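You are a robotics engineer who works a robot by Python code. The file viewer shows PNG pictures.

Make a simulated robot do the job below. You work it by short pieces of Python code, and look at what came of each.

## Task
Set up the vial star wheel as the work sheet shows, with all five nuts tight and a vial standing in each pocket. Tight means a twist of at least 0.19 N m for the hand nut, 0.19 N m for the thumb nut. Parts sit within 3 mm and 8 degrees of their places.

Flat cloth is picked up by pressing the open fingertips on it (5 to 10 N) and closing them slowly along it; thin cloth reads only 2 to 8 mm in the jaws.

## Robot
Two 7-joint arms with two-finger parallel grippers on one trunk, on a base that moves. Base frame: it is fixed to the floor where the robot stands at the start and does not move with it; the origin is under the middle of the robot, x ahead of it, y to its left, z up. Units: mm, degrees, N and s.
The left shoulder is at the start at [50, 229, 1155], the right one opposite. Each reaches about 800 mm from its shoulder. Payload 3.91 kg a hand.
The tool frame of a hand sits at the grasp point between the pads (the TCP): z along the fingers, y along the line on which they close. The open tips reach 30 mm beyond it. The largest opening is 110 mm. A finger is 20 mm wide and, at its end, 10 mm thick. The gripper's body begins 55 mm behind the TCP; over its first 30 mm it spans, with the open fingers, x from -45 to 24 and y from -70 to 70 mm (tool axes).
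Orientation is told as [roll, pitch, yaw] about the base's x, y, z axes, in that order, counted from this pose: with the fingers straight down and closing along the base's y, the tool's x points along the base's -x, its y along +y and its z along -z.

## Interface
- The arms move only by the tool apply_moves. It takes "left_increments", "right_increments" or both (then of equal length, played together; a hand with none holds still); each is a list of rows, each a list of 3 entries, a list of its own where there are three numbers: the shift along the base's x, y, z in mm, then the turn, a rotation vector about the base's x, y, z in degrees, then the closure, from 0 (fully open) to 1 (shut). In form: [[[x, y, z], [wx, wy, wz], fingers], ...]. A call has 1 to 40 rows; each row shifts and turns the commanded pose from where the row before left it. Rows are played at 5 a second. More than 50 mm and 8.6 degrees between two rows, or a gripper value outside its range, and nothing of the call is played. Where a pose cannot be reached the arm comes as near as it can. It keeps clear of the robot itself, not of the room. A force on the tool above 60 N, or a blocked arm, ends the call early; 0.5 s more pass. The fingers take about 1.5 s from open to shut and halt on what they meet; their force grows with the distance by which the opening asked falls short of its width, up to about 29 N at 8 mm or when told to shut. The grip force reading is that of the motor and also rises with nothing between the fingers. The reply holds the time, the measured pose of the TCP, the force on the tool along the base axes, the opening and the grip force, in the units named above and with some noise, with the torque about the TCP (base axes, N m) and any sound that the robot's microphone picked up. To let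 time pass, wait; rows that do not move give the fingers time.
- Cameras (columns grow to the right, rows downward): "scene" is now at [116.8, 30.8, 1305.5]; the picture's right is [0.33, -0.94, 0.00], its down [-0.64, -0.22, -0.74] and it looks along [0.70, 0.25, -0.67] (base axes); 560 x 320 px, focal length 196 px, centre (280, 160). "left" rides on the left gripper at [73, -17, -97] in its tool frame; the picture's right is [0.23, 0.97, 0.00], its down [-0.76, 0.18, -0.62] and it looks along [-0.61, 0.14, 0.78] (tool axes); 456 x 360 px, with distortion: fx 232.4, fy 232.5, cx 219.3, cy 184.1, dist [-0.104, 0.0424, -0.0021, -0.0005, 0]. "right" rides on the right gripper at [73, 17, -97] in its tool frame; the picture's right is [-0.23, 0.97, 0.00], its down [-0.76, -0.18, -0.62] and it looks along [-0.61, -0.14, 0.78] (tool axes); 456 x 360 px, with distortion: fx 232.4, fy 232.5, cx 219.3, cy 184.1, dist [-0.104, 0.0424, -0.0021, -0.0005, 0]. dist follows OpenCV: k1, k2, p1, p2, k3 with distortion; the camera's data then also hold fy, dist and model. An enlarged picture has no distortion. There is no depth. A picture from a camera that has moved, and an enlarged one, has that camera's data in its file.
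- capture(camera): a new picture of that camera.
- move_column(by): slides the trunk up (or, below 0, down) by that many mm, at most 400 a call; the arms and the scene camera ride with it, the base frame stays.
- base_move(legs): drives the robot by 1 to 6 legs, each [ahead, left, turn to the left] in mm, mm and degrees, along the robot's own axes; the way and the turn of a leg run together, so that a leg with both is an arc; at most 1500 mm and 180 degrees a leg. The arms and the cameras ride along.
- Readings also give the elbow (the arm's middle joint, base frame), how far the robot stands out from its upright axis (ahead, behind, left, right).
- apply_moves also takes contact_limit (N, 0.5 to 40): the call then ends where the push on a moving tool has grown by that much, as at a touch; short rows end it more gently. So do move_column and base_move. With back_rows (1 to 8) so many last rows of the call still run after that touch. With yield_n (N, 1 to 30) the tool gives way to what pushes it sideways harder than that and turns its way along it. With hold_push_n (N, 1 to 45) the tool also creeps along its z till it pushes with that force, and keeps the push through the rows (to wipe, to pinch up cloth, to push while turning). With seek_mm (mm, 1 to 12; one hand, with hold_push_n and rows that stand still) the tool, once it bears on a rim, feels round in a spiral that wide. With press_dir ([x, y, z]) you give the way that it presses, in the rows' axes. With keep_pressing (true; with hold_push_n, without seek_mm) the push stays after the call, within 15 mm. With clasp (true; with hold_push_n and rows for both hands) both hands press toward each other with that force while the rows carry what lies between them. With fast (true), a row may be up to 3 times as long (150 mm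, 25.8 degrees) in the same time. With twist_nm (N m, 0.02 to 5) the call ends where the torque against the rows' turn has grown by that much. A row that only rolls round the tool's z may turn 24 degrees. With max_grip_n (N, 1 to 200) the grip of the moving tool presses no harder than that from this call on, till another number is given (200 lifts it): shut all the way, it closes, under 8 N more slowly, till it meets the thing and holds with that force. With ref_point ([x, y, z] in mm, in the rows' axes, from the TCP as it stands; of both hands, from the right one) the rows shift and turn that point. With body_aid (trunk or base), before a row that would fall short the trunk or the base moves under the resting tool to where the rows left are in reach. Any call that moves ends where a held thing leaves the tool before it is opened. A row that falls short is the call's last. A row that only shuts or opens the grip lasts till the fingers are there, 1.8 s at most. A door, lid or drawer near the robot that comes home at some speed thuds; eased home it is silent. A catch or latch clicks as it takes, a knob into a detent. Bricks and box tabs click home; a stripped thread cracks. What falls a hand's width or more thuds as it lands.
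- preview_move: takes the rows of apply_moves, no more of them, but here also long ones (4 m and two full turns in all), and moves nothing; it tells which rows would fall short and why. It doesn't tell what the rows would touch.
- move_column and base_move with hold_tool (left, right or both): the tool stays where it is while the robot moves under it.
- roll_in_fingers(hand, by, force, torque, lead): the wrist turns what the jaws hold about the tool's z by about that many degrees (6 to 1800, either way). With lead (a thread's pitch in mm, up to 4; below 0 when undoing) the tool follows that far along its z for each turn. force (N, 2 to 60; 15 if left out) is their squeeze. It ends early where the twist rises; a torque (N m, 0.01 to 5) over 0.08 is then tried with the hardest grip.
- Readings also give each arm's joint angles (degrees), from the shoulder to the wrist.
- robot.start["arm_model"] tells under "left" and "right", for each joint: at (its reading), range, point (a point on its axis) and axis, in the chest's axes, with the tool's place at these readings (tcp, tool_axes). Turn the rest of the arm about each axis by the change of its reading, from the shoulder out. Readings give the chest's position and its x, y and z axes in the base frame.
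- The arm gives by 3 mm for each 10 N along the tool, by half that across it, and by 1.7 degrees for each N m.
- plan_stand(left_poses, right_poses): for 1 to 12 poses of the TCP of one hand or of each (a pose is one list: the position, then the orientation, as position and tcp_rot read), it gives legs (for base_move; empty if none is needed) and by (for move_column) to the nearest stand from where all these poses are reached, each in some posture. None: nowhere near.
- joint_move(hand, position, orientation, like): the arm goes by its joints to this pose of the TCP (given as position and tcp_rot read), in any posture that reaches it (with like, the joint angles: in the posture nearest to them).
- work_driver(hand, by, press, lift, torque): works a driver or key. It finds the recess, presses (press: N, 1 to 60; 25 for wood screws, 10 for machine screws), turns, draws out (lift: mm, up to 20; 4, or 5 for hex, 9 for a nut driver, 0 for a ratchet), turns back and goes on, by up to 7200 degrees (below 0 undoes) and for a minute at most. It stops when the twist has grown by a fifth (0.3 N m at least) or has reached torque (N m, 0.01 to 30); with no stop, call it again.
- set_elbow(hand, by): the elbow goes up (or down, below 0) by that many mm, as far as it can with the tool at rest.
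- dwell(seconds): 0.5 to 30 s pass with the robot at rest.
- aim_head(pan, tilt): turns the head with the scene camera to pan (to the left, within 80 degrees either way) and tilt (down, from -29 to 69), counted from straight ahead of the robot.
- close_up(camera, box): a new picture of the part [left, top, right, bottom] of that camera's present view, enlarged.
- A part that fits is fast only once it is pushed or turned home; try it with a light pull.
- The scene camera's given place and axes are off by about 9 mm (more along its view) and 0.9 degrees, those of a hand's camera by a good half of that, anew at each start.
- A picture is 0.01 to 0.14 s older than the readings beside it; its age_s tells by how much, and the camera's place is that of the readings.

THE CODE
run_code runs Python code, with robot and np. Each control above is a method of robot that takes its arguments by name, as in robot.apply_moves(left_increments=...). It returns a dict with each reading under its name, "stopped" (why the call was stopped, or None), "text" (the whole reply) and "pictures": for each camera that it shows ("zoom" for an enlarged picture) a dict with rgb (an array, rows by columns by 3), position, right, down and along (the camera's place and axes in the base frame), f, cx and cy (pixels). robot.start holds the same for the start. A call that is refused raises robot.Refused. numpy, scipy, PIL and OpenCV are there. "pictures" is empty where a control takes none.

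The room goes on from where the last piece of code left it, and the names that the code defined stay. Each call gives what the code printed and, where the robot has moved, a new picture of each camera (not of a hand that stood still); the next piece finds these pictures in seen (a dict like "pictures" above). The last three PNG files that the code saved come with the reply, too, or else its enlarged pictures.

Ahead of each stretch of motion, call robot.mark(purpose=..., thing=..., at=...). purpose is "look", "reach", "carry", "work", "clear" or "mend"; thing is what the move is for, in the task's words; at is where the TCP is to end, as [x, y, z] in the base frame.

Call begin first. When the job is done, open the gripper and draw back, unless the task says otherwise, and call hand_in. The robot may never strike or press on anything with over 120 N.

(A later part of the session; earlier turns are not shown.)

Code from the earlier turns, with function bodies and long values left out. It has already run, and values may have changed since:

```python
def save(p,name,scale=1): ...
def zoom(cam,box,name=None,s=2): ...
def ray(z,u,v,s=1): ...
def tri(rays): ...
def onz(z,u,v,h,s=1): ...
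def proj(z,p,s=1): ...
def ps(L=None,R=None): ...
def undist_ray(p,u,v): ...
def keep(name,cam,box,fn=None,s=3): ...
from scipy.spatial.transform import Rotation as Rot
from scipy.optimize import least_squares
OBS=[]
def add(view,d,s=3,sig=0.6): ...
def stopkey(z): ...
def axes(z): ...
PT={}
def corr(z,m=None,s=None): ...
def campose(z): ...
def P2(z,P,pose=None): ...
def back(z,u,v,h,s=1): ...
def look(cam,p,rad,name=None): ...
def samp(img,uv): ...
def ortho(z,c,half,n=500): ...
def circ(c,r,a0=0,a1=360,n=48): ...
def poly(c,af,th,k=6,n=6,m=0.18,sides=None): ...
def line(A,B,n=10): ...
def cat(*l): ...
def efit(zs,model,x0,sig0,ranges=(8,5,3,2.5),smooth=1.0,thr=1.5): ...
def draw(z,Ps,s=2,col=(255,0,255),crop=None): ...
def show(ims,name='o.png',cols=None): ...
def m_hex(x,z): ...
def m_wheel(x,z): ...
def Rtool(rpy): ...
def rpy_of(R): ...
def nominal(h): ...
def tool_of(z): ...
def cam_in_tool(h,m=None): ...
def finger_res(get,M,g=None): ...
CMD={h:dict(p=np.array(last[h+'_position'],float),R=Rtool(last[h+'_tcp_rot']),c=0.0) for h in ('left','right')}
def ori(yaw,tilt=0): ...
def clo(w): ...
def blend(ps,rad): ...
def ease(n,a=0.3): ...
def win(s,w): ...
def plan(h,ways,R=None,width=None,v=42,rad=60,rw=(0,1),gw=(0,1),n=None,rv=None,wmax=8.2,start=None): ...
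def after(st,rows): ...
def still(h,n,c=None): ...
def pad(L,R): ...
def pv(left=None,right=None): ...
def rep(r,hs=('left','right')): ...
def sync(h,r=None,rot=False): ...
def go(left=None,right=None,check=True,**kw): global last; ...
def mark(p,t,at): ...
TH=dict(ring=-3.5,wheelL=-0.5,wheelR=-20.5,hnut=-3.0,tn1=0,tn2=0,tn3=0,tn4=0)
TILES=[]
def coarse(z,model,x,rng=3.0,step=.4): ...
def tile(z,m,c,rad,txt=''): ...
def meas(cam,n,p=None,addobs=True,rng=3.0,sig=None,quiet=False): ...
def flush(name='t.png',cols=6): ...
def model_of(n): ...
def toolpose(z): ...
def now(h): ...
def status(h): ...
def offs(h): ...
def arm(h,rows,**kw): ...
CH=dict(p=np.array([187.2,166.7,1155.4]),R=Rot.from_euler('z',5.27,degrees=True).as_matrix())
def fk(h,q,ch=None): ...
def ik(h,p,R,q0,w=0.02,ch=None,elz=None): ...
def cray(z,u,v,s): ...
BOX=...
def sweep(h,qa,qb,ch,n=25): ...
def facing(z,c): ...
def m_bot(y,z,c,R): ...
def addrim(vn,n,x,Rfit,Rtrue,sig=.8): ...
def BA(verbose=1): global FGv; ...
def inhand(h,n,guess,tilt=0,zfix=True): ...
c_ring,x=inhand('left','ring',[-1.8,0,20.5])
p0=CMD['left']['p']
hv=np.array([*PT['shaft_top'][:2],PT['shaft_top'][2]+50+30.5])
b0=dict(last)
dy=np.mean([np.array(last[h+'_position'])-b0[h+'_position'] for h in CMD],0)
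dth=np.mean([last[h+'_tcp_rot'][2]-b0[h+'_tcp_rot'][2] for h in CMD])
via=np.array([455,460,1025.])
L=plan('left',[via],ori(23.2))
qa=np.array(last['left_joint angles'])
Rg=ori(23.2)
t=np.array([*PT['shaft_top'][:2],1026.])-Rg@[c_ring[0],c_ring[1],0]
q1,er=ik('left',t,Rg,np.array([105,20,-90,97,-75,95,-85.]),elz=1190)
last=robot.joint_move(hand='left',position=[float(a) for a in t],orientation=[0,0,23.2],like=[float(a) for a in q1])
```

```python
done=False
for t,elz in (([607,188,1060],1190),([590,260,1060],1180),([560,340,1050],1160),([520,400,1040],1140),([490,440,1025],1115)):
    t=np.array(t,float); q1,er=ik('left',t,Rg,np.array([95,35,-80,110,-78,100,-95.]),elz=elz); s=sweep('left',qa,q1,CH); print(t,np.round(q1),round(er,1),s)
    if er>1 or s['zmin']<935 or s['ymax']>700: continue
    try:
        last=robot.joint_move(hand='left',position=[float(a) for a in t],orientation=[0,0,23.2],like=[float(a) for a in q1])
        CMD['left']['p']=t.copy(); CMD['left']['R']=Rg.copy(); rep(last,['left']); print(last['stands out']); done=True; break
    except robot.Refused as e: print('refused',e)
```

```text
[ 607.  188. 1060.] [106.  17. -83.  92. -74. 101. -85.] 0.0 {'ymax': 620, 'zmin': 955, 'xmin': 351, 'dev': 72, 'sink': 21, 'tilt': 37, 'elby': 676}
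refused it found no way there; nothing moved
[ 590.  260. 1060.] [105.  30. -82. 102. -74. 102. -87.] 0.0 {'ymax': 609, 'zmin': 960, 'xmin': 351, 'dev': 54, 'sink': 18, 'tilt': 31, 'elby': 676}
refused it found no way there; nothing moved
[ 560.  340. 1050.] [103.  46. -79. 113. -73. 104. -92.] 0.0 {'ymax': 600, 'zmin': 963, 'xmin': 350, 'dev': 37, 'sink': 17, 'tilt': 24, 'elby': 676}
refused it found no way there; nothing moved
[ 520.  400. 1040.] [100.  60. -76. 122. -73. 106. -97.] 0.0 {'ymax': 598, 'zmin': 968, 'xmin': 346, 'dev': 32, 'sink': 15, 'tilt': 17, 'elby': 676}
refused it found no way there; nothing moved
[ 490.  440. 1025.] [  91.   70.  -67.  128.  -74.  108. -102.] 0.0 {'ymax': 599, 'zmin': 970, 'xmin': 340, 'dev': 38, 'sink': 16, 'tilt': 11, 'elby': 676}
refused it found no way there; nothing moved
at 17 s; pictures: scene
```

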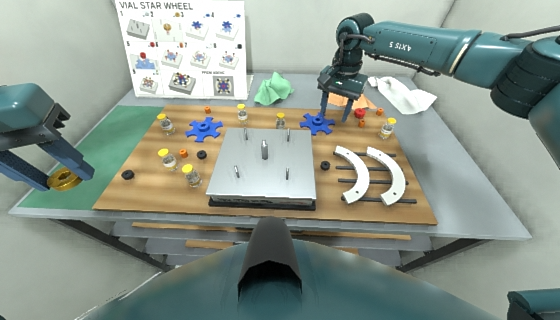

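```python
try:
    r=robot.joint_move(hand='left',position=last['left_position'],orientation=last['left_tcp_rot'],like=last['left_joint angles'])
    last=r; rep(r,['left']); print(r['text'])
except robot.Refused as e: print('refused',e)
t=np.array([607,188,1030.]); print(robot.preview_move(left_increments=[[list(t-CMD['left']['p']),[0,0,0],1]])['text'])
print(ps(L=[[607,188,1030,0,0,23]]))
```

```text
left [454.8, 457.0, 1025.4] [-0.2, 0.1, 22.9] err [-0.2 -3.   0.4] [-0.22  0.01 -0.3 ] F [0.1, -0.7, -0.9] T [0.01, -0.03, 0.01] w 41.5 29.0 
   j [-6.3, 114.6, 22.5, 133.3, -61.8, 83.9, -114.3] elb [221.3, 646.5, 1239.0]
t 17.6 chest [187.0, 133.3, 1103.5] 
clock: 17.6
left_position: [454.8, 457.0, 1025.4]
left_tcp_rot: [-0.2, 0.1, 22.9]
left_force: [0.1, -0.7, -0.9]
left_ft_torque: [0.01, -0.03, 0.01]
left_width: 41.5
left_finger_force: 29.0
left_joint angles: [-6.3, 114.6, 22.5, 133.3, -61.8, 83.9, -114.3]
left_elbow: [221.3, 646.5, 1239.0]
right_position: [781.8, 2.2, 903.7]
right_tcp_rot: [0.0, 0.0, -29.7]
right_force: [1.0, -0.8, -0.4]
right_ft_torque: [0.0, 0.01, 0.02]
right_width: 55.7
right_finger_force: 0.1
right_joint angles: [92.6, 27.7, -97.0, 66.1, -85.5, 85.8, -106.8]
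right_elbow: [551.2, -190.5, 1114.5]
trunk travel left (down, up): [-325.0, 178.0]
robot x, y, heading: [186.7, 130.5, 5.3]
stands out: [633.0, 295.0, 581.0, 422.0]
chest position: [187.0, 133.3, 1103.5]
chest axes: [[0.9958, 0.0917, -0.0001], [-0.0917, 0.9958, 0.0001], [0.0001, -0.0001, 1.0]]
head pan, tilt: [-3.0, 49.9]
left hand would fall short: row 1 (row 1: joint 1, 2 at its end (1 is at the shoulder); short by 90.0 mm and 0.0 degrees; another posture of the arm reaches the last pose; with body_aid the robot looks for a place from which the rows are in reach)
legs: [] | by: 0.0
at 18 s; pictures: scene
```

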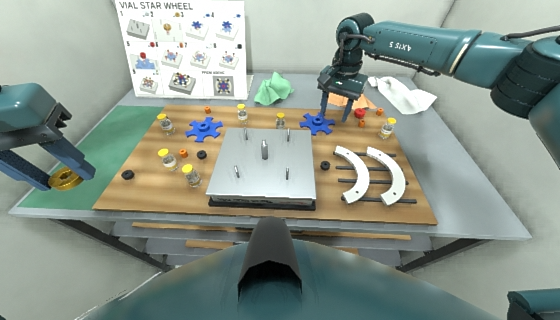

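```python
qa=np.array(last['left_joint angles']); C=[]
for x in (455,470,485):
  for y in (440,457,475):
    for zt in (985,1000):
      for elz in (1065,1080):
        t=np.array([x,y,zt],float); q1,er=ik('left',t,Rg,np.array([45,75,-30,130,-78,105,-105.]),elz=elz); s=sweep('left',qa,q1,CH,11)
        if er<.5 and q1[1]<86 and q1[5]<113 and q1[0]>20: C.append((s['tilt'],t,q1,s))
C.sort(key=lambda c:c[0])
for c in C[:5]: print(c[1],np.round(c[2]),c[3])
for _,t,q1,s in C[:2]:
    if s['zmin']<935: continue
    try:
        last=robot.joint_move(hand='left',position=[float(a) for a in t],orientation=[0,0,23.2],like=[float(a) for a in q1])
        CMD['left']['p']=t.copy(); CMD['left']['R']=Rg.copy(); rep(last,['left']); print(last['stands out']); break
    except robot.Refused as e: print('refused',e)
```

```text
[455. 475. 985.] [  46.   77.  -26.  135.  -81.  111. -108.] {'ymax': 591, 'zmin': 953, 'xmin': 336, 'dev': 32, 'sink': 0, 'tilt': 2, 'elby': 676}
[455. 475. 985.] [  54.   80.  -35.  135.  -80.  108. -109.] {'ymax': 593, 'zmin': 953, 'xmin': 335, 'dev': 33, 'sink': 0, 'tilt': 3, 'elby': 676}
[ 455.  475. 1000.] [  57.   79.  -35.  134.  -78.  111. -108.] {'ymax': 594, 'zmin': 966, 'xmin': 334, 'dev': 30, 'sink': 1, 'tilt': 3, 'elby': 676}
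[470. 475. 985.] [  53.   76.  -33.  132.  -83.  111. -109.] {'ymax': 598, 'zmin': 952, 'xmin': 340, 'dev': 38, 'sink': 0, 'tilt': 3, 'elby': 676}
[455. 457. 985.] [  54.   75.  -34.  136.  -81.  111. -104.] {'ymax': 588, 'zmin': 952, 'xmin': 334, 'dev': 38, 'sink': 0, 'tilt': 4, 'elby': 676}
refused it found no way there; nothing moved
refused it found no way there; nothing moved
at 18 s; pictures: scene
```

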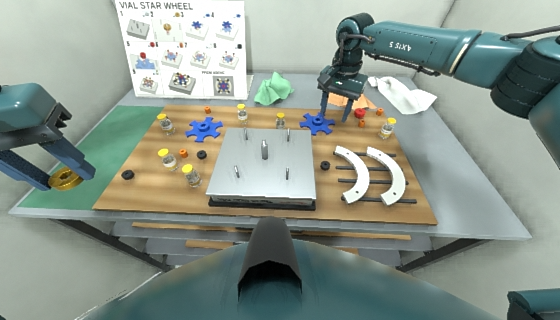

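```python
def shift_base(leg):
    global last
    b0=dict(last); last=robot.base_move(legs=[leg])
    dy=np.mean([np.array(last[h+'_position'])-b0[h+'_position'] for h in CMD],0); dy[2]=0
    for h in CMD: CMD[h]['p']=CMD[h]['p']+dy
    CH['p']=CH['p']+dy; rep(last); print(last['robot x, y, heading'],last['stands out'],dy)
mark('carry','ring',[607,188,1026])
shift_base([-5,-55,0])
qa=np.array(last['left_joint angles'])
t=np.array([*PT['shaft_top'][:2],1026.])-Rg@[c_ring[0],c_ring[1],0]
for zt in (1026,1055):
    t[2]=zt; q1,er=ik('left',t,Rg,np.array([105,25,-90,100,-75,95,-90.]),elz=1175); s=sweep('left',qa,q1,CH); print(t,np.round(q1),s)
    if s['zmin']<935: continue
    try:
        last=robot.joint_move(hand='left',position=[float(a) for a in t],orientation=[0,0,23.2],like=[float(a) for a in q1])
        CMD['left']['p']=t.copy(); CMD['left']['R']=Rg.copy(); rep(last,['left']); print(last['stands out']); break
    except robot.Refused as e: print('refused',e)
```

```text
left [454.2, 403.1, 1025.7] [-0.2, 0.1, 22.9] err [-0.85 -2.65  0.7 ] [-0.22  0.01 -0.3 ] F [-0.5, 0.4, -0.9] T [-0.01, 0.01, 0.0] w 41.5 29.3 
   j [-6.2, 114.6, 22.5, 133.2, -61.7, 83.9, -114.3] elb [221.2, 592.4, 1235.8]
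right [782.5, -52.4, 904.2] [0.0, 0.1, -29.7] err [-0.66 -2.08  0.44] [0.05 0.09 0.3 ] F [0.2, 0.6, -0.9] T [-0.01, -0.01, 0.02] w 55.7 0.1 
   j [92.6, 27.7, -97.0, 66.1, -85.5, 85.8, -106.8] elb [551.5, -240.4, 1113.4]
t 19.2 chest [186.6, 79.6, 1104.8] 
[185.4, 80.6, 5.5] [633.0, 295.0, 581.0, 421.0] [  0.05 -54.25   0.  ]
[ 606.52  187.74 1026.  ] [104.  27. -87. 100. -76.  97. -88.] {'ymax': 558, 'zmin': 944, 'xmin': 352, 'dev': 60, 'sink': 33, 'tilt': 33, 'elby': 622}
refused it found no way there; nothing moved
[ 606.52  187.74 1055.  ] [104.  26. -81.  97. -76. 103. -88.] {'ymax': 562, 'zmin': 954, 'xmin': 352, 'dev': 63, 'sink': 23, 'tilt': 32, 'elby': 622}
refused it found no way there; nothing moved
at 19 s; pictures: scene, right, left
```

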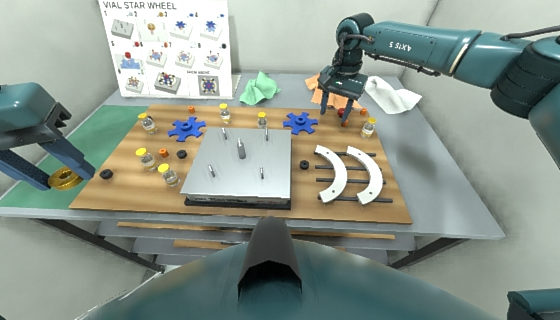

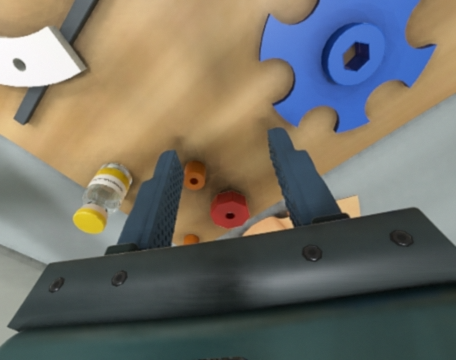

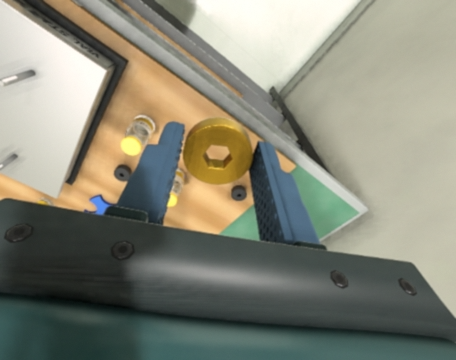

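```python
def tryjm(t,q1,yaw=23.2):
    global last
    try:
        last=robot.joint_move(hand='left',position=[float(a) for a in t],orientation=[0,0,yaw],like=[float(a) for a in q1])
        CMD['left']['p']=np.array(t,float); CMD['left']['R']=ori(yaw); rep(last,['left']); print(last['stands out']); return True
    except robot.Refused as e: print('refused',e); return False
for t,elz,seed in (([560,290,1050],1160,95),([520,346,1040],1140,95),([490,386,1025],1115,90),([465,410,1020],1102,70),([455,420,1000],1075,50)):
    t=np.array(t,float); q1,er=ik('left',t,Rg,np.array([seed,60,-60,120,-78,100,-95.]),elz=elz); s=sweep('left',qa,q1,CH); print(t,np.round(q1),round(er,1),s)
    if er>1 or s['zmin']<935 or s['ymax']>700 or q1[1]>89: continue
    if tryjm(t,q1): break
```

```text
[ 560.  290. 1050.] [103.  46. -80. 113. -73. 104. -93.] 0.0 {'ymax': 547, 'zmin': 964, 'xmin': 351, 'dev': 37, 'sink': 17, 'tilt': 23, 'elby': 622}
refused it found no way there; nothing moved
[ 520.  346. 1040.] [100.  60. -76. 122. -73. 106. -97.] 0.0 {'ymax': 545, 'zmin': 968, 'xmin': 347, 'dev': 33, 'sink': 15, 'tilt': 17, 'elby': 622}
refused it found no way there; nothing moved
[ 490.  386. 1025.] [  91.   70.  -67.  128.  -74.  108. -102.] 0.0 {'ymax': 545, 'zmin': 970, 'xmin': 341, 'dev': 39, 'sink': 16, 'tilt': 11, 'elby': 622}
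refused it found no way there; nothing moved
[ 465.  410. 1020.] [  81.   77.  -56.  131.  -74.  110. -106.] 0.0 {'ymax': 544, 'zmin': 975, 'xmin': 334, 'dev': 41, 'sink': 9, 'tilt': 7, 'elby': 622}
refused it found no way there; nothing moved
[ 455.  420. 1000.] [  55.   78.  -32.  134.  -78.  112. -107.] 0.0 {'ymax': 539, 'zmin': 966, 'xmin': 334, 'dev': 30, 'sink': 1, 'tilt': 3, 'elby': 622}
refused it found no way there; nothing moved
at 19 s; pictures: scene
```

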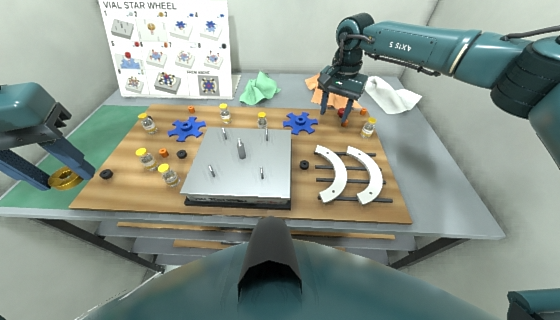

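```python
def solve_fixed(j1,j2,j4,zt,yaw=23.2):
    def f(u):
        q=np.array([j1,j2,u[0],j4,u[1],u[2],u[3]]); a,b,_=fk('left',q); return np.r_[a[2]-zt,Rot.from_matrix(b@ori(yaw).T).as_rotvec(degrees=True)*3]
    u=least_squares(f,[10,-70,100,-110]).x; return np.array([j1,j2,u[0],j4,u[1],u[2],u[3]])
for j1,j2,j4,zt in ((10,80,125,975),(0,84,125,985),(-5,96,125,1000)):
    q1=solve_fixed(j1,j2,j4,zt); t=fk('left',q1)[0]; s=sweep('left',qa,q1,CH); print(np.round(t),np.round(q1),s)
    if s['zmin']<930 or s['ymax']>700: continue
    if tryjm(t,q1): break
```

```text
[468. 494. 975.] [  10.   80.    8.  125.  -88.  111. -126.] {'ymax': 585, 'zmin': 943, 'xmin': 352, 'dev': 15, 'sink': 0, 'tilt': 2, 'elby': 622}
left [468.1, 494.9, 975.1] [0.3, 0.1, 23.3] err [0.01 0.75 0.1 ] [0.24 0.21 0.1 ] F [-0.2, -0.7, 0.2] T [0.02, -0.01, -0.03] w 41.5 28.8 
   j [1.4, 87.1, 12.8, 125.1, -84.2, 103.5, -126.5] elb [207.0, 623.2, 1094.3]
t 20.7 chest [186.6, 79.2, 1104.9] 
[633.0, 295.0, 602.0, 422.0]
at 21 s; pictures: scene, left
```

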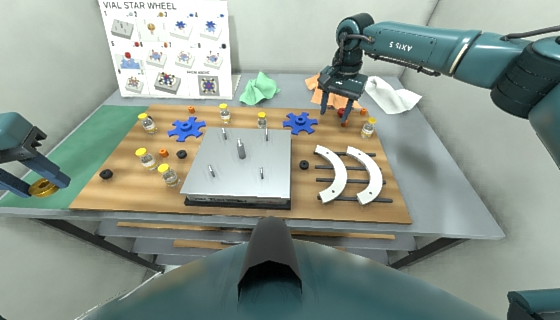

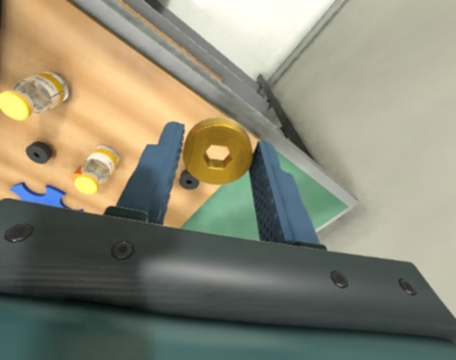

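```python
hv=np.array([*PT['shaft_top'][:2],1020.])-Rg@[c_ring[0],c_ring[1],0]
p0=CMD['left']['p']
L=plan('left',[[545,440,975],[595,300,1005],hv],Rg,rad=80,v=36); ok=pv(L)
print(robot.preview_move(left_increments=L+[[[0,0,-110],[0,0,0],1]])['text'])
if ok:
    mark('carry','ring',hv); arm('left',L)
```

```text
preview 14 left hand would fall short: row 12, 13, 14 (row 12: joint 1, 2 at its end (1 is at the shoulder); short by 21.0 mm and 0.0 degrees; another posture of the arm reaches the last pose; with body_aid the robot looks for a place from which the rows are in reach)
left hand would fall short: row 12, 13, 14, 15 (row 12: joint 1, 2 at its end (1 is at the shoulder); short by 21.0 mm and 0.0 degrees; another posture of the arm reaches the last pose; with body_aid the robot looks for a place from which the rows are in reach)
at 21 s; pictures: scene
```

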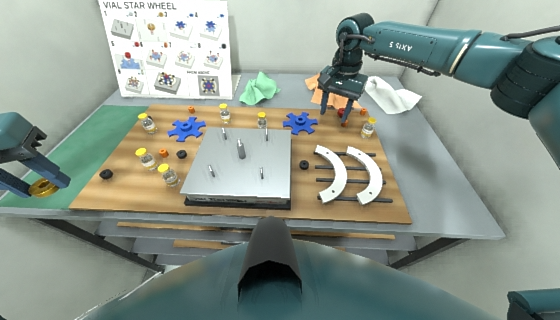

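```python
def step_on():
    qa=np.array(last['left_joint angles'])
    cands=[]
    for t,elz in ((hv,1110),([585,290,1000],1080),([555,370,985],1065),([530,420,975],1055)):
        t=np.array(t,float); q1,er=ik('left',t,Rg,np.array([75,45,-60,110,-85,105,-100.]),elz=elz); cands.append((t,q1))
    for j1,j2,j4,zt in ((45,75,122,970),(30,76,122,965),(15,76,122,960)):
        q1=solve_fixed(j1,j2,j4,zt); cands.append((fk('left',q1)[0],q1))
    for t,q1 in cands:
        s=sweep('left',qa,q1,CH); print(np.round(t),np.round(q1),s)
        if s['zmin']<915 or s['ymax']>700 or q1[0]<qa[0]+5: continue
        if tryjm(t,q1): return True
mark('carry','ring',hv)
step_on()
L=plan('left',[[595,300,1005],hv],Rg,rad=80,v=36); ok=pv(L)
```

```text
[ 607.  188. 1020.] [ 90.  24. -70. 100. -87. 109. -86.] {'ymax': 586, 'zmin': 900, 'xmin': 366, 'dev': 54, 'sink': 31, 'tilt': 22, 'elby': 622}
[ 585.  290. 1000.] [ 82.  42. -64. 111. -88. 111. -95.] {'ymax': 585, 'zmin': 910, 'xmin': 366, 'dev': 36, 'sink': 25, 'tilt': 14, 'elby': 622}
[555. 370. 985.] [  74.   57.  -57.  117.  -89.  111. -104.] {'ymax': 584, 'zmin': 920, 'xmin': 366, 'dev': 22, 'sink': 18, 'tilt': 8, 'elby': 622}
left [554.8, 369.5, 985.6] [0.0, 0.0, 23.4] err [-0.2 -0.5  0.6] [0.  0.  0.2] F [-0.8, 0.9, -0.6] T [-0.02, -0.02, 0.01] w 41.5 29.3 
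   j [74.7, 57.7, -58.0, 117.6, -88.4, 110.5, -104.0] elb [366.3, 581.2, 1071.2]
t 23.6 chest [187.3, 80.6, 1106.2] 
[633.0, 295.0, 553.0, 421.0]
preview 8 every row is in reach
at 24 s; pictures: scene, left
```

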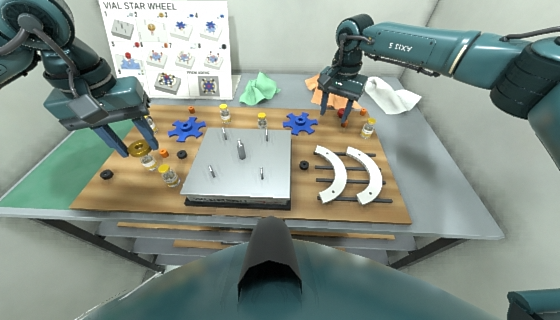

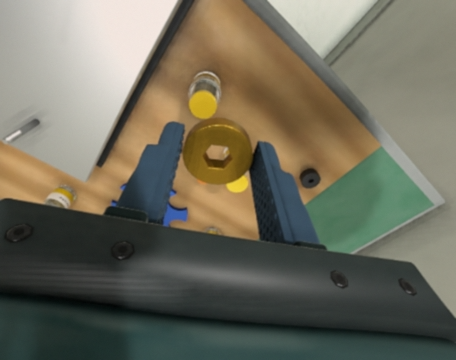

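```python
L=plan('left',[[590,290,1010],hv],Rg,rad=80,v=36)
mark('carry','ring',hv); arm('left',L)
for n in ('shaft_top','studFL_top','studFR_top','studBR_top'): meas('left',n)
c_ring,x=inhand('left','ring',c_ring)
flush()
z=look('left',PT['shaft_top'],60); show([draw(z,[],2)],'a.png')
```

```text
preview 8 every row is in reach
left [609.4, 186.5, 1020.4] [-0.1, 0.0, 23.4] err [ 2.88 -1.24  0.4 ] [-0.09 -0.04  0.2 ] F [0.5, -0.6, -1.2] T [-0.01, 0.02, 0.0] w 41.5 28.7 
   j [97.3, 25.7, -79.8, 99.3, -81.2, 101.8, -86.7] elb [491.9, 456.7, 1144.4]
t 25.7 chest [187.6, 80.5, 1105.5] ["left joints allow a turn about the tool's z of: [80.0, -260.0]"]
left shaft_top [606.59 186.99 940.35   3.12] d [-1.58 -1.43] n=21/24 inl=16 med=0.68
left studFL_top [548.39 243.04 919.66   1.97] d [-0.61  0.73] n=24/24 inl=24 med=0.10
numpy/_core/fromnumeric.py:3860: RuntimeWarning: Mean of empty slice.
  return _methods._mean(a, axis=axis, dtype=dtype,
numpy/_core/_methods.py:144: RuntimeWarning: invalid value encountered in scalar divide
  ret = ret.dtype.type(ret / rcount)
left studFR_top [546.55 137.83 919.71   1.9 ] d [-1.8  2.6] n=0/24 inl=0 med=nan
left studBR_top [667.52 134.15 919.69   1.95] d [ 0.17 -0.36] n=24/24 inl=24 med=0.19
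left ring [610.04 186.7  998.79  -0.11  19.9   15.03] d [-0.13 -0.08] n=82/84 inl=78 med=0.23
   in tool [-1.63 -0.05 20.5 ]
at 26 s; pictures: scene, left, t.png, a.png
```

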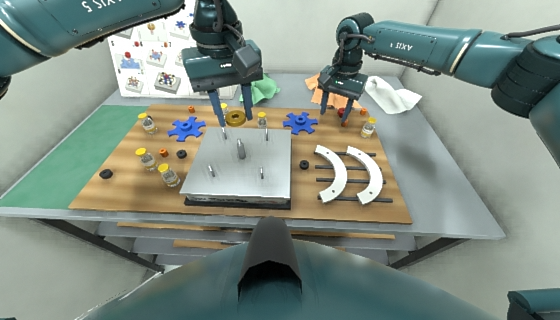

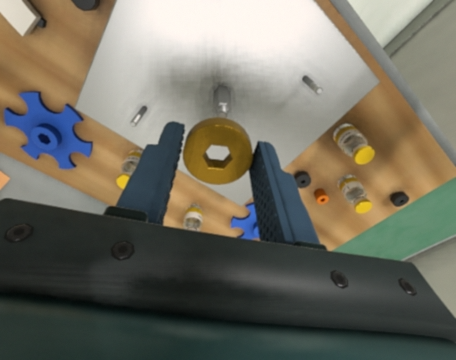

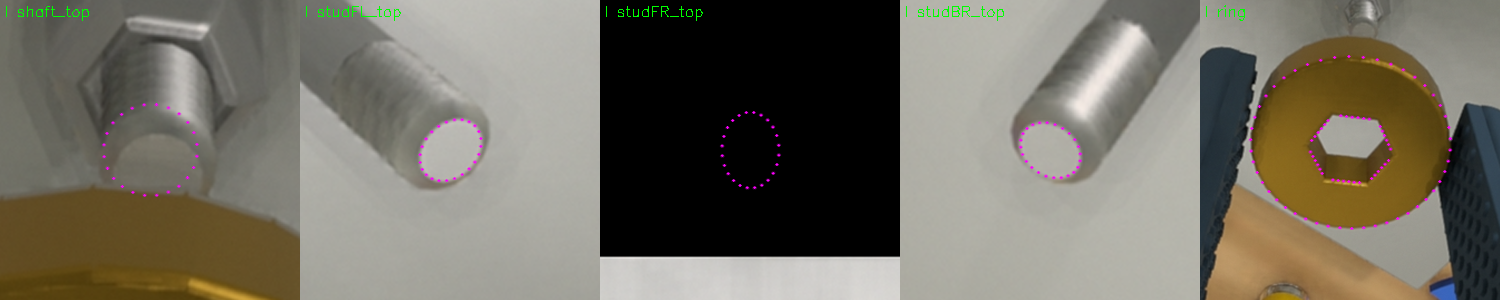

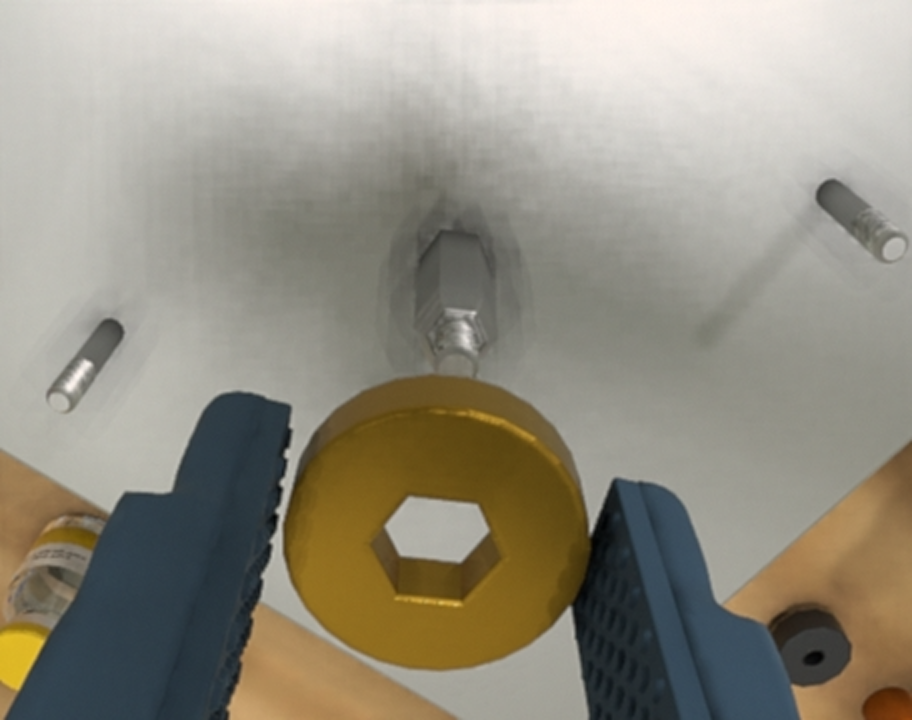

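```python
def drop_last(cam,names,k=12):
    vs=[o[0] for o in OBS[-k:] if o[1] in names and ('_%s_'%cam) in o[0]]
    OBS[:]=[o for o in OBS if o[0] not in vs]
drop_last('left',('shaft_top','studFR_top'),5)
for n in ('tn2','sp1','wheelR','vial1','tn1'): meas('left',n,quiet=True)
for n in ('wheelR','hnut','sp3','g2b'): meas('right',n,quiet=True)
for n in ('wheelL','wheelR','sp1','tn1','tn2','tn3','vial1','g1a','g1b','g2a','g2b','studFR_top'): meas('scene',n,rng=1.6,quiet=True)
flush(cols=7); BA(1)
def axis_err(h,c,target,dz=0):
    p,Rt=now(h); q=p+Rt@c; d=np.array(target[:2])-q[:2]; print('part',q,'target',np.array(target),'shift',d,'tool rpy',rpy_of(Rt)); return np.r_[d,0],q
d,q=axis_err('left',c_ring,PT['shaft_top']); ZP=PT['plateFL'][2]; print(ZP)
mark('carry','ring',CMD['left']['p']+d+[0,0,ZP+10-q[2]])
p0=CMD['left']['p']; dz=PT['shaft_top'][2]-8+10-q[2]
arm('left',plan('left',[p0+d+[0,0,dz*.5],p0+d+[0,0,dz]],ori(22.9),v=20,rw=(0,.5)))
for n in ('studFL_top','studBR_top'): meas('left',n,addobs=False)
d,q=axis_err('left',c_ring,PT['shaft_top']); TILES.clear()
z=look('left',PT['shaft_top'],35); show([draw(z,[circ(PT['shaft_top'],2.9)],2)],'a.png')
```

```text
cost 93.0 413 finger [ 9.67  0.67 29.58] [0.08 0.2  0.96]
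scene [-3.02  3.42  7.06  0.01  0.23 -0.07] [0.67 0.94 0.97 0.07 0.06 0.05]
left [ 0.31  2.17  8.1   0.22  0.17 -0.41] [0.19 0.63 0.89 0.07 0.06 0.06]
right [-3.08 -0.16  0.75  0.39  0.1   0.26] [0.23 0.64 0.89 0.09 0.07 0.06]
[('v96_scene_studFR_top', 'studFR_top', [-6.7, -6.8]), ('L0', 'plateFL', [-0.7, 3.1]), ('R0', 'tn2', [-1.9, 1.8]), ('S0', 'shaft_top', [-0.2, -2.5])] finger rms 0.52
stop rms [0.36 0.62 0.38 0.03 0.03 0.03]
part [610.07 186.76 998.56] target [607.68 188.55 940.75] shift [-2.38  1.78] tool rpy [-0.15  0.03 23.38]
879.6444494166681
preview 4 every row is in reach
left [603.9, 188.6, 964.3] [-0.2, 0.0, 22.9] err [-0.23 -0.93  0.11] [-0.18 -0.08 -0.  ] F [-0.3, -0.1, -0.9] T [-0.02, 0.0, 0.01] w 41.5 28.8 
   j [91.8, 27.5, -83.1, 103.3, -86.7, 96.9, -86.3] elb [487.0, 463.1, 1115.2]
t 26.8 chest [187.6, 80.4, 1105.5] ["left joints allow a turn about the tool's z of: [80.0, -260.0]"]
left studFL_top [548.76 242.12 920.41   1.96] d [ 0.21 -0.59] n=24/24 inl=24 med=0.11
left studBR_top [666.82 133.99 920.37   1.96] d [ 0.01 -0.41] n=24/24 inl=24 med=0.09
part [605.57 188.45 942.11] target [607.68 188.55 940.75] shift [2.12 0.1 ] tool rpy [-0.18  0.03 22.87]
at 27 s; pictures: scene, left, a.png
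```

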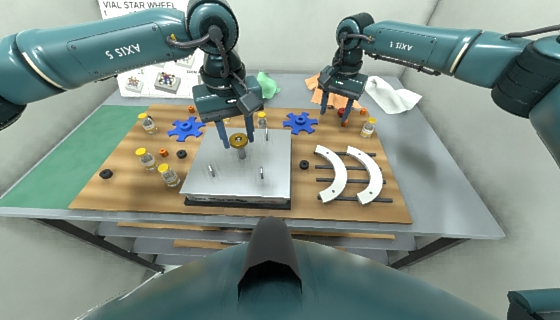

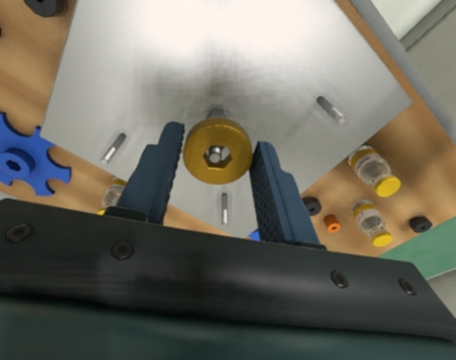

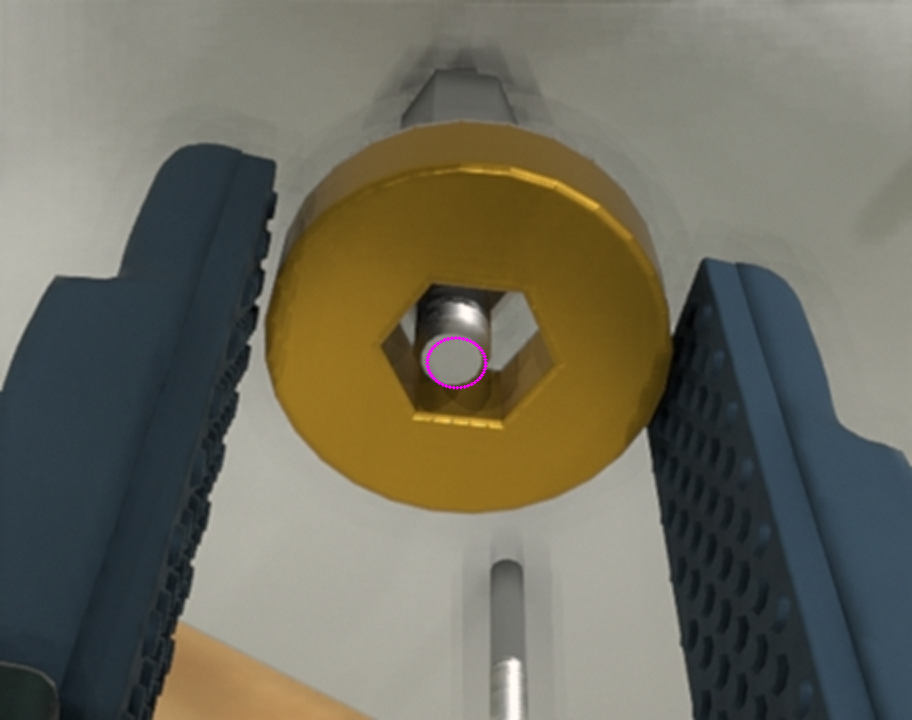

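```python
OBS[:]=[o for o in OBS if o[0]!='v96_scene_studFR_top']
def down(h,dz,d=(0,0,0),limit=8,step=5.0,first=2.0,**kw):
    c=CMD[h]['c']; rows=[]; left=dz
    if np.linalg.norm(d)>0: rows.append([[float(d[0]),float(d[1]),-first],[0,0,0],c]); left-=first
    while left>1e-6:
        s=min(left,step if left>6+step/2 else 2.0); rows.append([[0,0,-float(s)],[0,0,0],c]); left-=s
    z0=CMD[h]['p'][2]; r0=last[h+'_position'][2]
    r=arm(h,rows,contact_limit=limit,**kw)
    if r['stopped']:
        CMD[h]['p'][2]=z0+(r[h+'_position'][2]-r0); print('went',r0-r[h+'_position'][2],'of',dz)
    return r
mark('carry','ring',CMD['left']['p']+d+[0,0,ZP+10-q[2]])
r=down('left',q[2]-10-ZP+2,d+[0.1,-0.3,0],limit=8)
d,q=axis_err('left',c_ring,PT['shaft_top'])
z=look('left',q,35); show([draw(z,[],2)],'a.png')
```

```text
preview 14 every row is in reach
left [606.4, 187.6, 912.1] [-0.3, 0.1, 22.8] err [ 0.05 -1.72  2.37] [-0.32 -0.02 -0.1 ] F [-3.1, -3.0, 4.1] T [0.0, 0.01, 0.02] w 41.5 28.8 
   j [86.7, 27.8, -86.5, 103.4, -92.3, 92.3, -87.0] elb [483.5, 464.7, 1090.0]
t 29.9 chest [187.1, 80.1, 1105.5] ["left joints allow a turn about the tool's z of: [80.0, -260.0]"]
part [608.23 189.82 890.85] target [607.68 188.55 940.75] shift [-0.55 -1.27] tool rpy [-0.27  0.05 22.81]
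at 30 s; pictures: scene, left, a.png
```

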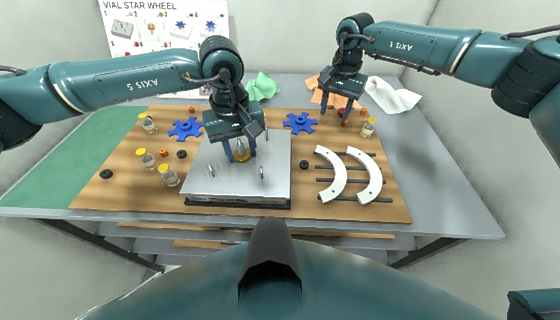

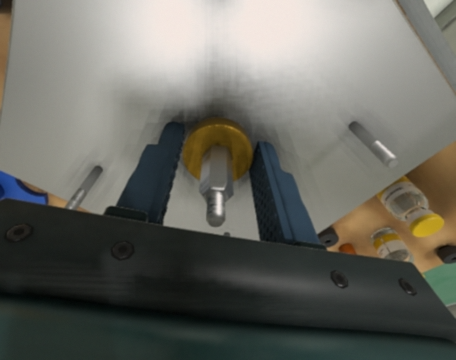

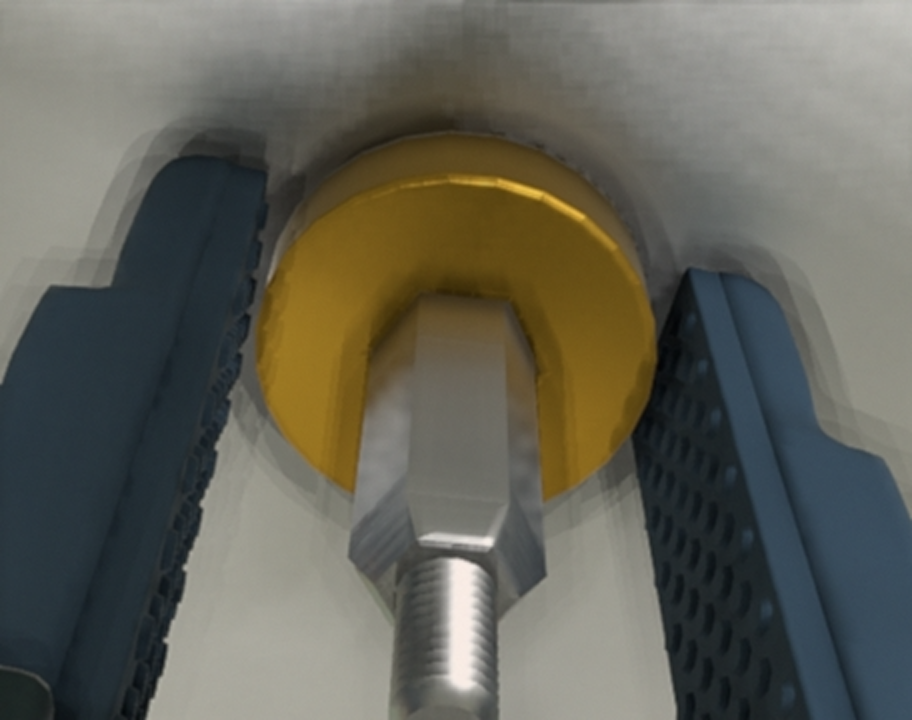

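```python
p0=CMD['left']['p']
mark('clear','ring',p0+[20,30,95])
L=[[[0,0,0],[0,0,0],clo(52)]]; st=after(CMD['left'],L)
L+=plan('left',[p0+[0,0,85],p0+[25,35,100]],rad=25,start=st)
arm('left',L)
mark('reach','star wheel',[*PT['wheelR'][:2],868])
shift_base([6,64,0])
```

```text
preview 5 every row is in reach
left [634.3, 225.2, 1009.6] [-0.2, 0.1, 22.9] err [ 2.95  0.88 -0.13] [-0.22  0.01  0.  ] F [-0.2, -0.4, 1.0] T [0.0, 0.02, 0.01] w 51.7 0.1 
   j [95.5, 29.7, -79.9, 95.9, -83.7, 102.0, -95.1] elb [474.6, 472.3, 1133.6]
t 32.0 chest [187.6, 80.3, 1105.5] ["left joints allow a turn about the tool's z of: [70.0, -270.0]"]
left [633.1, 287.1, 1010.3] [-0.2, 0.0, 22.7] err [ 2.3  -0.47  0.57] [-0.18 -0.08 -0.2 ] F [-0.8, -0.7, 0.4] T [0.02, 0.01, 0.0] w 51.7 0.1 
   j [95.5, 29.7, -79.9, 96.0, -83.8, 102.0, -95.0] elb [477.1, 539.5, 1130.9]
right [782.6, 11.9, 903.2] [0.0, 0.0, -29.8] err [-0.01 -1.03 -0.56] [0.  0.  0.2] F [-0.2, 0.5, 0.0] T [-0.03, 0.01, -0.03] w 55.7 0.2 
   j [92.8, 27.7, -97.3, 66.1, -85.2, 85.6, -106.8] elb [551.7, -179.4, 1115.3]
t 33.5 chest [186.6, 144.8, 1105.0] 
[185.1, 141.2, 5.0] [633.0, 295.0, 429.0, 421.0] [-0.55 63.25  0.  ]
at 34 s; pictures: scene, right, left
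```

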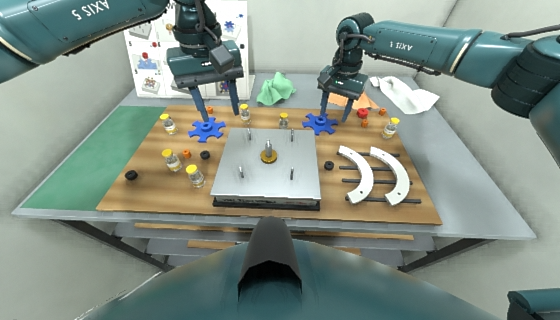

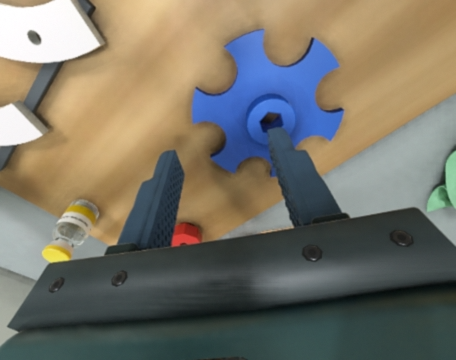

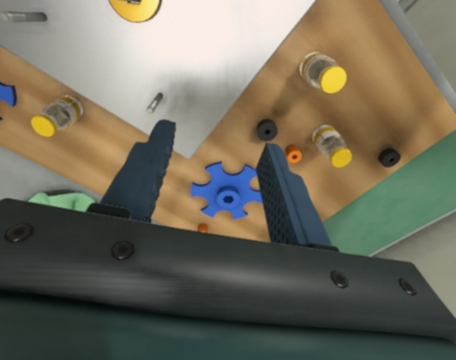

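```python
for n in ('wheelL','sp1','tn1','tn2','vial1','vial2','vial5','studBL_top'): meas('left',n,quiet=True)
for n in ('g1b','g2b','vial6'): meas('right',n,quiet=True)
for n in ('wheelL','wheelR','sp1','sp3','sp4','hnut','tn1','tn2','tn3','vial1','g1a','g1b','g2a','g2b'): meas('scene',n,rng=1.6,quiet=True)
flush(cols=7); BA(1); status('left'); status('right')
def both(fl,fr):
    a,b=fl(None),fr(None); n=max(len(a),len(b)); return fl(n),fr(n)
eR=offs('right'); print(eR)
gR=np.array([*PT['wheelR'][:2],PT['wheelR'][2]-12.3+1.6+29.6])-eR
gL=np.array([*PT['wheelL'][:2],PT['wheelL'][2]+25+29.6])
L,Rr=both(lambda n:plan('left',[gL+[-10,-10,75],gL],ori(20),50,rad=70,n=n),lambda n:plan('right',[gR+[0,0,30],gR+[0,0,5]],ori(-30),48,rad=15,n=n,v=20))
mark('reach','star wheel',gR)
go(L,Rr)
x=meas('right','wheelR'); meas('left','wheelL'); flush('u.png')
p,Rt=now('right'); print(Rt.T@(x[:3]-p))
```

```text
cost 157.4 461 finger [ 9.68  0.7  29.58] [0.08 0.19 0.96]
scene [-2.61  3.36  7.13  0.01  0.2  -0.07] [0.61 0.89 0.94 0.07 0.06 0.05]
left [ 0.44  2.23  7.99  0.23  0.12 -0.45] [0.18 0.63 0.88 0.07 0.06 0.05]
right [-3.06 -0.11  0.7   0.41  0.09  0.27] [0.23 0.64 0.88 0.08 0.07 0.06]
[('v108_right_g2b', 'g2b', [-15.1, -22.0]), ('L0', 'plateFL', [-0.6, 3.1]), ('v8_right_g2b', 'g2b', [2.2, 1.9]), ('R0', 'tn2', [-2.0, 1.8])] finger rms 0.50
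stop rms [0.37 0.59 0.42 0.03 0.04 0.04]

 left tool by camera [ 634.61  286.94 1009.6 ] [-0.18 -0.01 22.73] cmd [ 630.8   287.57 1009.73] [ 0.   0.  22.9] read [633.1, 287.1, 1010.3] [-0.2, 0.0, 22.7]

 right tool by camera [782.16  10.91 903.68] [ -0.16   0.07 -30.06] cmd [782.61  12.93 903.76] [  0.   0. -30.] read [782.6, 11.9, 903.2] [0.0, 0.0, -29.8]
[-0.45 -2.02 -0.09]
preview 7 every row is in reach
left [759.1, 391.8, 902.5] [-0.3, 0.0, 19.9] err [ 3.01  0.19 -1.57] [-0.28 -0.1  -0.1 ] F [0.8, 0.1, 0.2] T [-0.03, -0.02, 0.01] w 50.0 0.0 
   j [86.3, 27.0, -85.0, 62.3, -94.3, 91.1, -130.1] elb [488.2, 524.9, 1089.4]
right [798.9, 41.9, 873.1] [-0.3, 0.2, -29.9] err [ 0.38 -1.89 -0.38] [-0.16  0.32  0.1 ] F [0.2, 0.2, -0.2] T [0.0, -0.04, 0.0] w 48.2 0.0 
   j [89.3, 19.8, -97.6, 55.9, -86.1, 83.3, -109.1] elb [563.3, -137.6, 1099.2]
t 35.4 chest [186.5, 144.9, 1105.0] ["left joints allow a turn about the tool's z of: [40.0, -300.0]", "right joints allow a turn about the tool's z of: [280.0, -60.0]"]
right wheelR [797.76  41.17 849.49 -20.64  16.98  15.03] d [-0.32 -0.6 ] n=83/84 inl=80 med=0.23
left wheelL [756.21 392.76 849.47  -0.59  16.92  15.03] d [0.12 1.15] n=83/84 inl=76 med=0.25
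[ 0.74 -0.41 23.32]
at 35 s; pictures: scene, right, left, u.png
```

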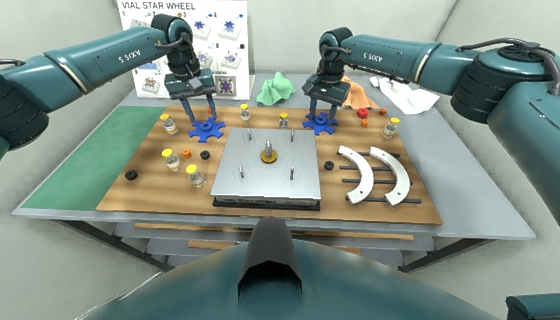

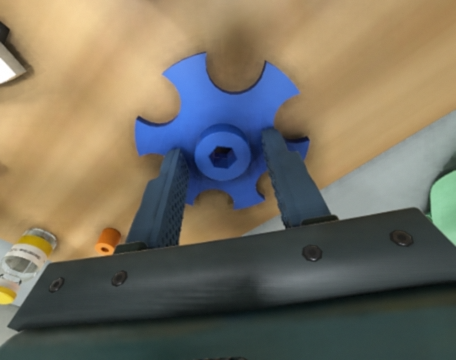

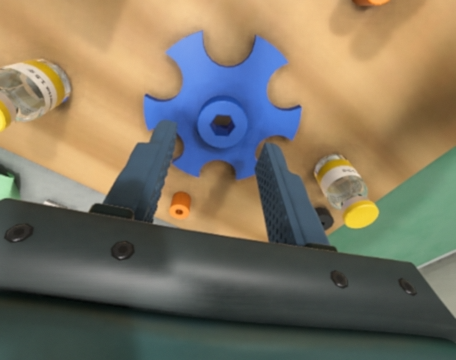

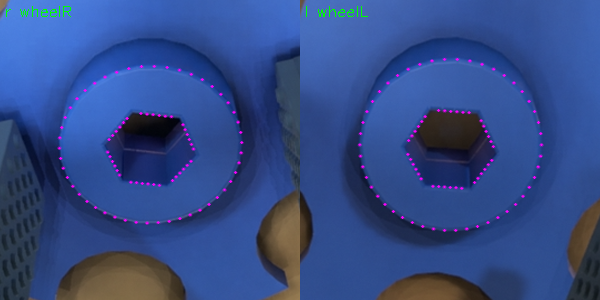

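```python
OBS[:]=[o for o in OBS if o[0]!='v108_right_g2b']
c=Rt.T@(x[:3]-p); d=Rt@[c[0],c[1],0]; d[2]=0
mark('reach','star wheel',CMD['right']['p']+d+[0,0,-4.4])
arm('right',[[[float(d[0]),float(d[1]),-4.4],[0,0,0],CMD['right']['c']],[[0,0,0],[0,0,0],1.0]],check=False)
arm('right',still('right',1,1.0),check=False) if last['right_finger_force']<25 else None
c_w,x=inhand('right','wheelR',[0,0,19]); flush()
p,Rt=now('right'); rel=x[3]-rpy_of(Rt)[2]; print('hex rel. to tool',rel)
TH_F=np.degrees(np.arctan2(*(PT['studBL_top']+PT['studBR_top']-PT['studFL_top']-PT['studFR_top'])[1::-1])); print(TH_F)
yaw=TH_F-rel; eR=offs('right'); Rg=ori(yaw)
hv=np.array([*PT['shaft_top'][:2],PT['shaft_top'][2]+8+18])-Rg@c_w-np.array([0,-1.8,0])
p0=CMD['right']['p']
Rr=plan('right',[p0+[0,0,150],hv+[0,0,38],hv],Rg,rad=60,rw=(.2,.8),v=40)+still('right',1)
mark('carry','star wheel',hv); arm('right',Rr)
```

```text
right [797.9, 42.0, 867.9] [-0.2, 0.1, -29.9] err [ 0.22 -1.8  -1.18] [-0.12  0.19  0.1 ] F [-0.3, -0.1, 0.6] T [0.04, -0.09, 0.02] w 30.0 28.7 
   j [88.9, 20.0, -97.7, 56.4, -86.3, 82.8, -108.8] elb [564.1, -139.1, 1095.1]
t 36.3 chest [186.5, 144.9, 1105.0] ["right joints allow a turn about the tool's z of: [280.0, -60.0]"]
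right wheelR [798.96  41.08 848.42 -29.69  17.11  15.08] d [ 0.41 -0.48] n=76/84 inl=67 med=0.29
   in tool [-0.6  -0.21 19.  ]
hex rel. to tool 0.16452938223143931
-0.4782431513967337
preview 15 every row is in reach
right [606.8, 188.5, 989.1] [0.0, 0.2, -0.8] err [-0.11 -1.95  3.01] [ 0.    0.2  -0.16] F [0.8, 0.2, -0.8] T [-0.01, -0.02, -0.03] w 30.0 29.4 
   j [101.2, 14.0, -90.3, 93.6, -78.9, 91.8, -94.4] elb [561.0, -106.8, 1165.1]
t 39.6 chest [187.4, 144.3, 1105.4] ["right joints allow a turn about the tool's z of: [300.0, -70.0]"]
at 40 s; pictures: scene, right, t.png
```

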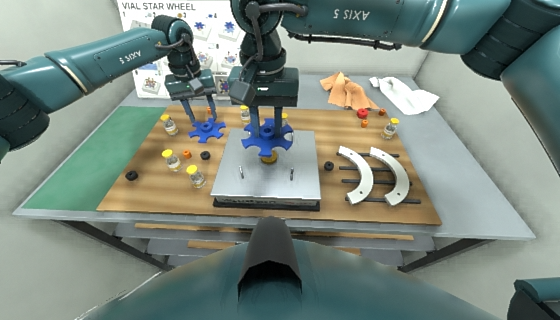

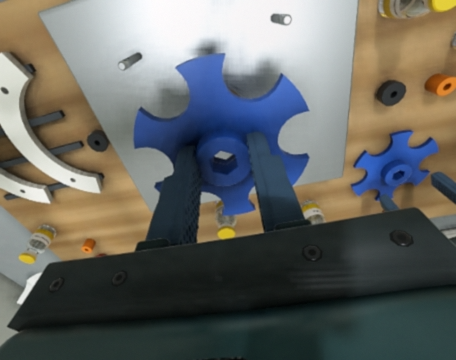

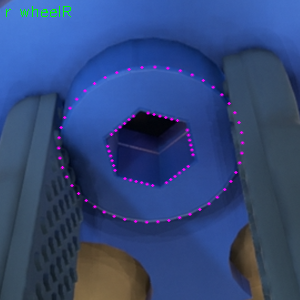

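```python
GONE={'ring','wheelR'}
for n in ('studFL_top','studFR_top','tn2','sp1','tn3','g1b'): meas('right',n)
for n in ('sp1','sp3','sp4','hnut','tn1','tn2','tn3','g1a','g1b','g2a','g2b'): meas('scene',n,rng=1.6,quiet=True)
BA(1)
TH['wheelR']=-0.6
c_w,x=inhand('right','wheelR',c_w)
def m_wheelv(x,z,teeth=range(6)):
    c=np.array(x[:3]); L=[]
    for i in teeth:
        a=x[3]+60*i; L.append(circ(c,56.15,a-8,a+8,5))
        b=np.radians(a+30); L.append(circ(c+50.1*np.array([np.cos(b),np.sin(b),0]),15.52,a+30+110,a+30+250,12))
    return cat(*L)
z=look('right',x[:3]-[0,0,12],75); y=efit(z,lambda x,z:m_wheelv(x,z,(1,2,3,4)),[x[0],x[1],x[2]-12.3,x[3]],[1,1,1,3],ranges=(5,3,2)); print(y,efit.info)
show([draw(z,[m_wheelv(y,z)],2)],'a.png'); flush()
d,q=axis_err('right',c_w,PT['shaft_top']); status('right')
```

```text
right studFL_top [547.93 243.24 920.93   2.  ] d [-0.53  0.74] n=24/24 inl=24 med=0.09
right studFR_top [546.9  135.59 920.93   1.99] d [-0.67  0.21] n=24/24 inl=24 med=0.12
right tn2 [644.02 365.11 847.55  12.21   3.32] d [-0.13  0.73] n=67/68 inl=55 med=0.51
right sp1 [648.03 416.39 849.35   9.02   3.54] d [-0.03  0.83] n=49/56 inl=47 med=0.27
right tn3 [619.76  36.94 847.54  12.17   3.31] d [-0.49  0.  ] n=68/68 inl=52 med=0.48
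right g1b [660.3  -27.32 846.42   3.69] d [-0.25 -0.29] n=24/24 inl=24 med=0.06
cost 78.1 497 finger [ 9.68  0.71 29.57] [0.08 0.19 0.96]
scene [-2.77  3.48  6.94  0.03  0.21 -0.07] [0.58 0.86 0.92 0.06 0.06 0.05]
left [ 0.49  2.21  7.93  0.22  0.11 -0.45] [0.18 0.63 0.88 0.07 0.05 0.05]
right [-3.13 -0.15  0.7   0.39  0.12  0.26] [0.19 0.63 0.88 0.07 0.06 0.05]
[('L0', 'plateFL', [-0.6, 3.1]), ('S0', 'shaft_top', [-0.3, -2.6]), ('R0', 'tn2', [-1.9, 1.8]), ('R0', 'shaft_top', [2.0, 0.9])] finger rms 0.48
stop rms [0.35 0.54 0.4  0.02 0.03 0.03]
right wheelR [607.32 188.8  968.59  -0.26  17.23  15.2 ] d [-0.14  0.01] n=76/84 inl=62 med=0.37
   in tool [-0.46 -0.2  19.  ]
[607.41 188.89 956.48  -0.98] n=60/68 inl=57 med=0.26
part [607.32 188.8  968.59] target [607.36 188.52 941.24] shift [ 0.04 -0.28] tool rpy [-0.08  0.16 -0.86]

 right tool by camera [606.92 189.04 987.59] [-0.08  0.16 -0.86] cmd [606.91 190.45 986.09] [ 0.    0.   -0.64] read [606.8, 188.5, 989.1] [0.0, 0.2, -0.8]
at 40 s; pictures: a.png, t.png
```

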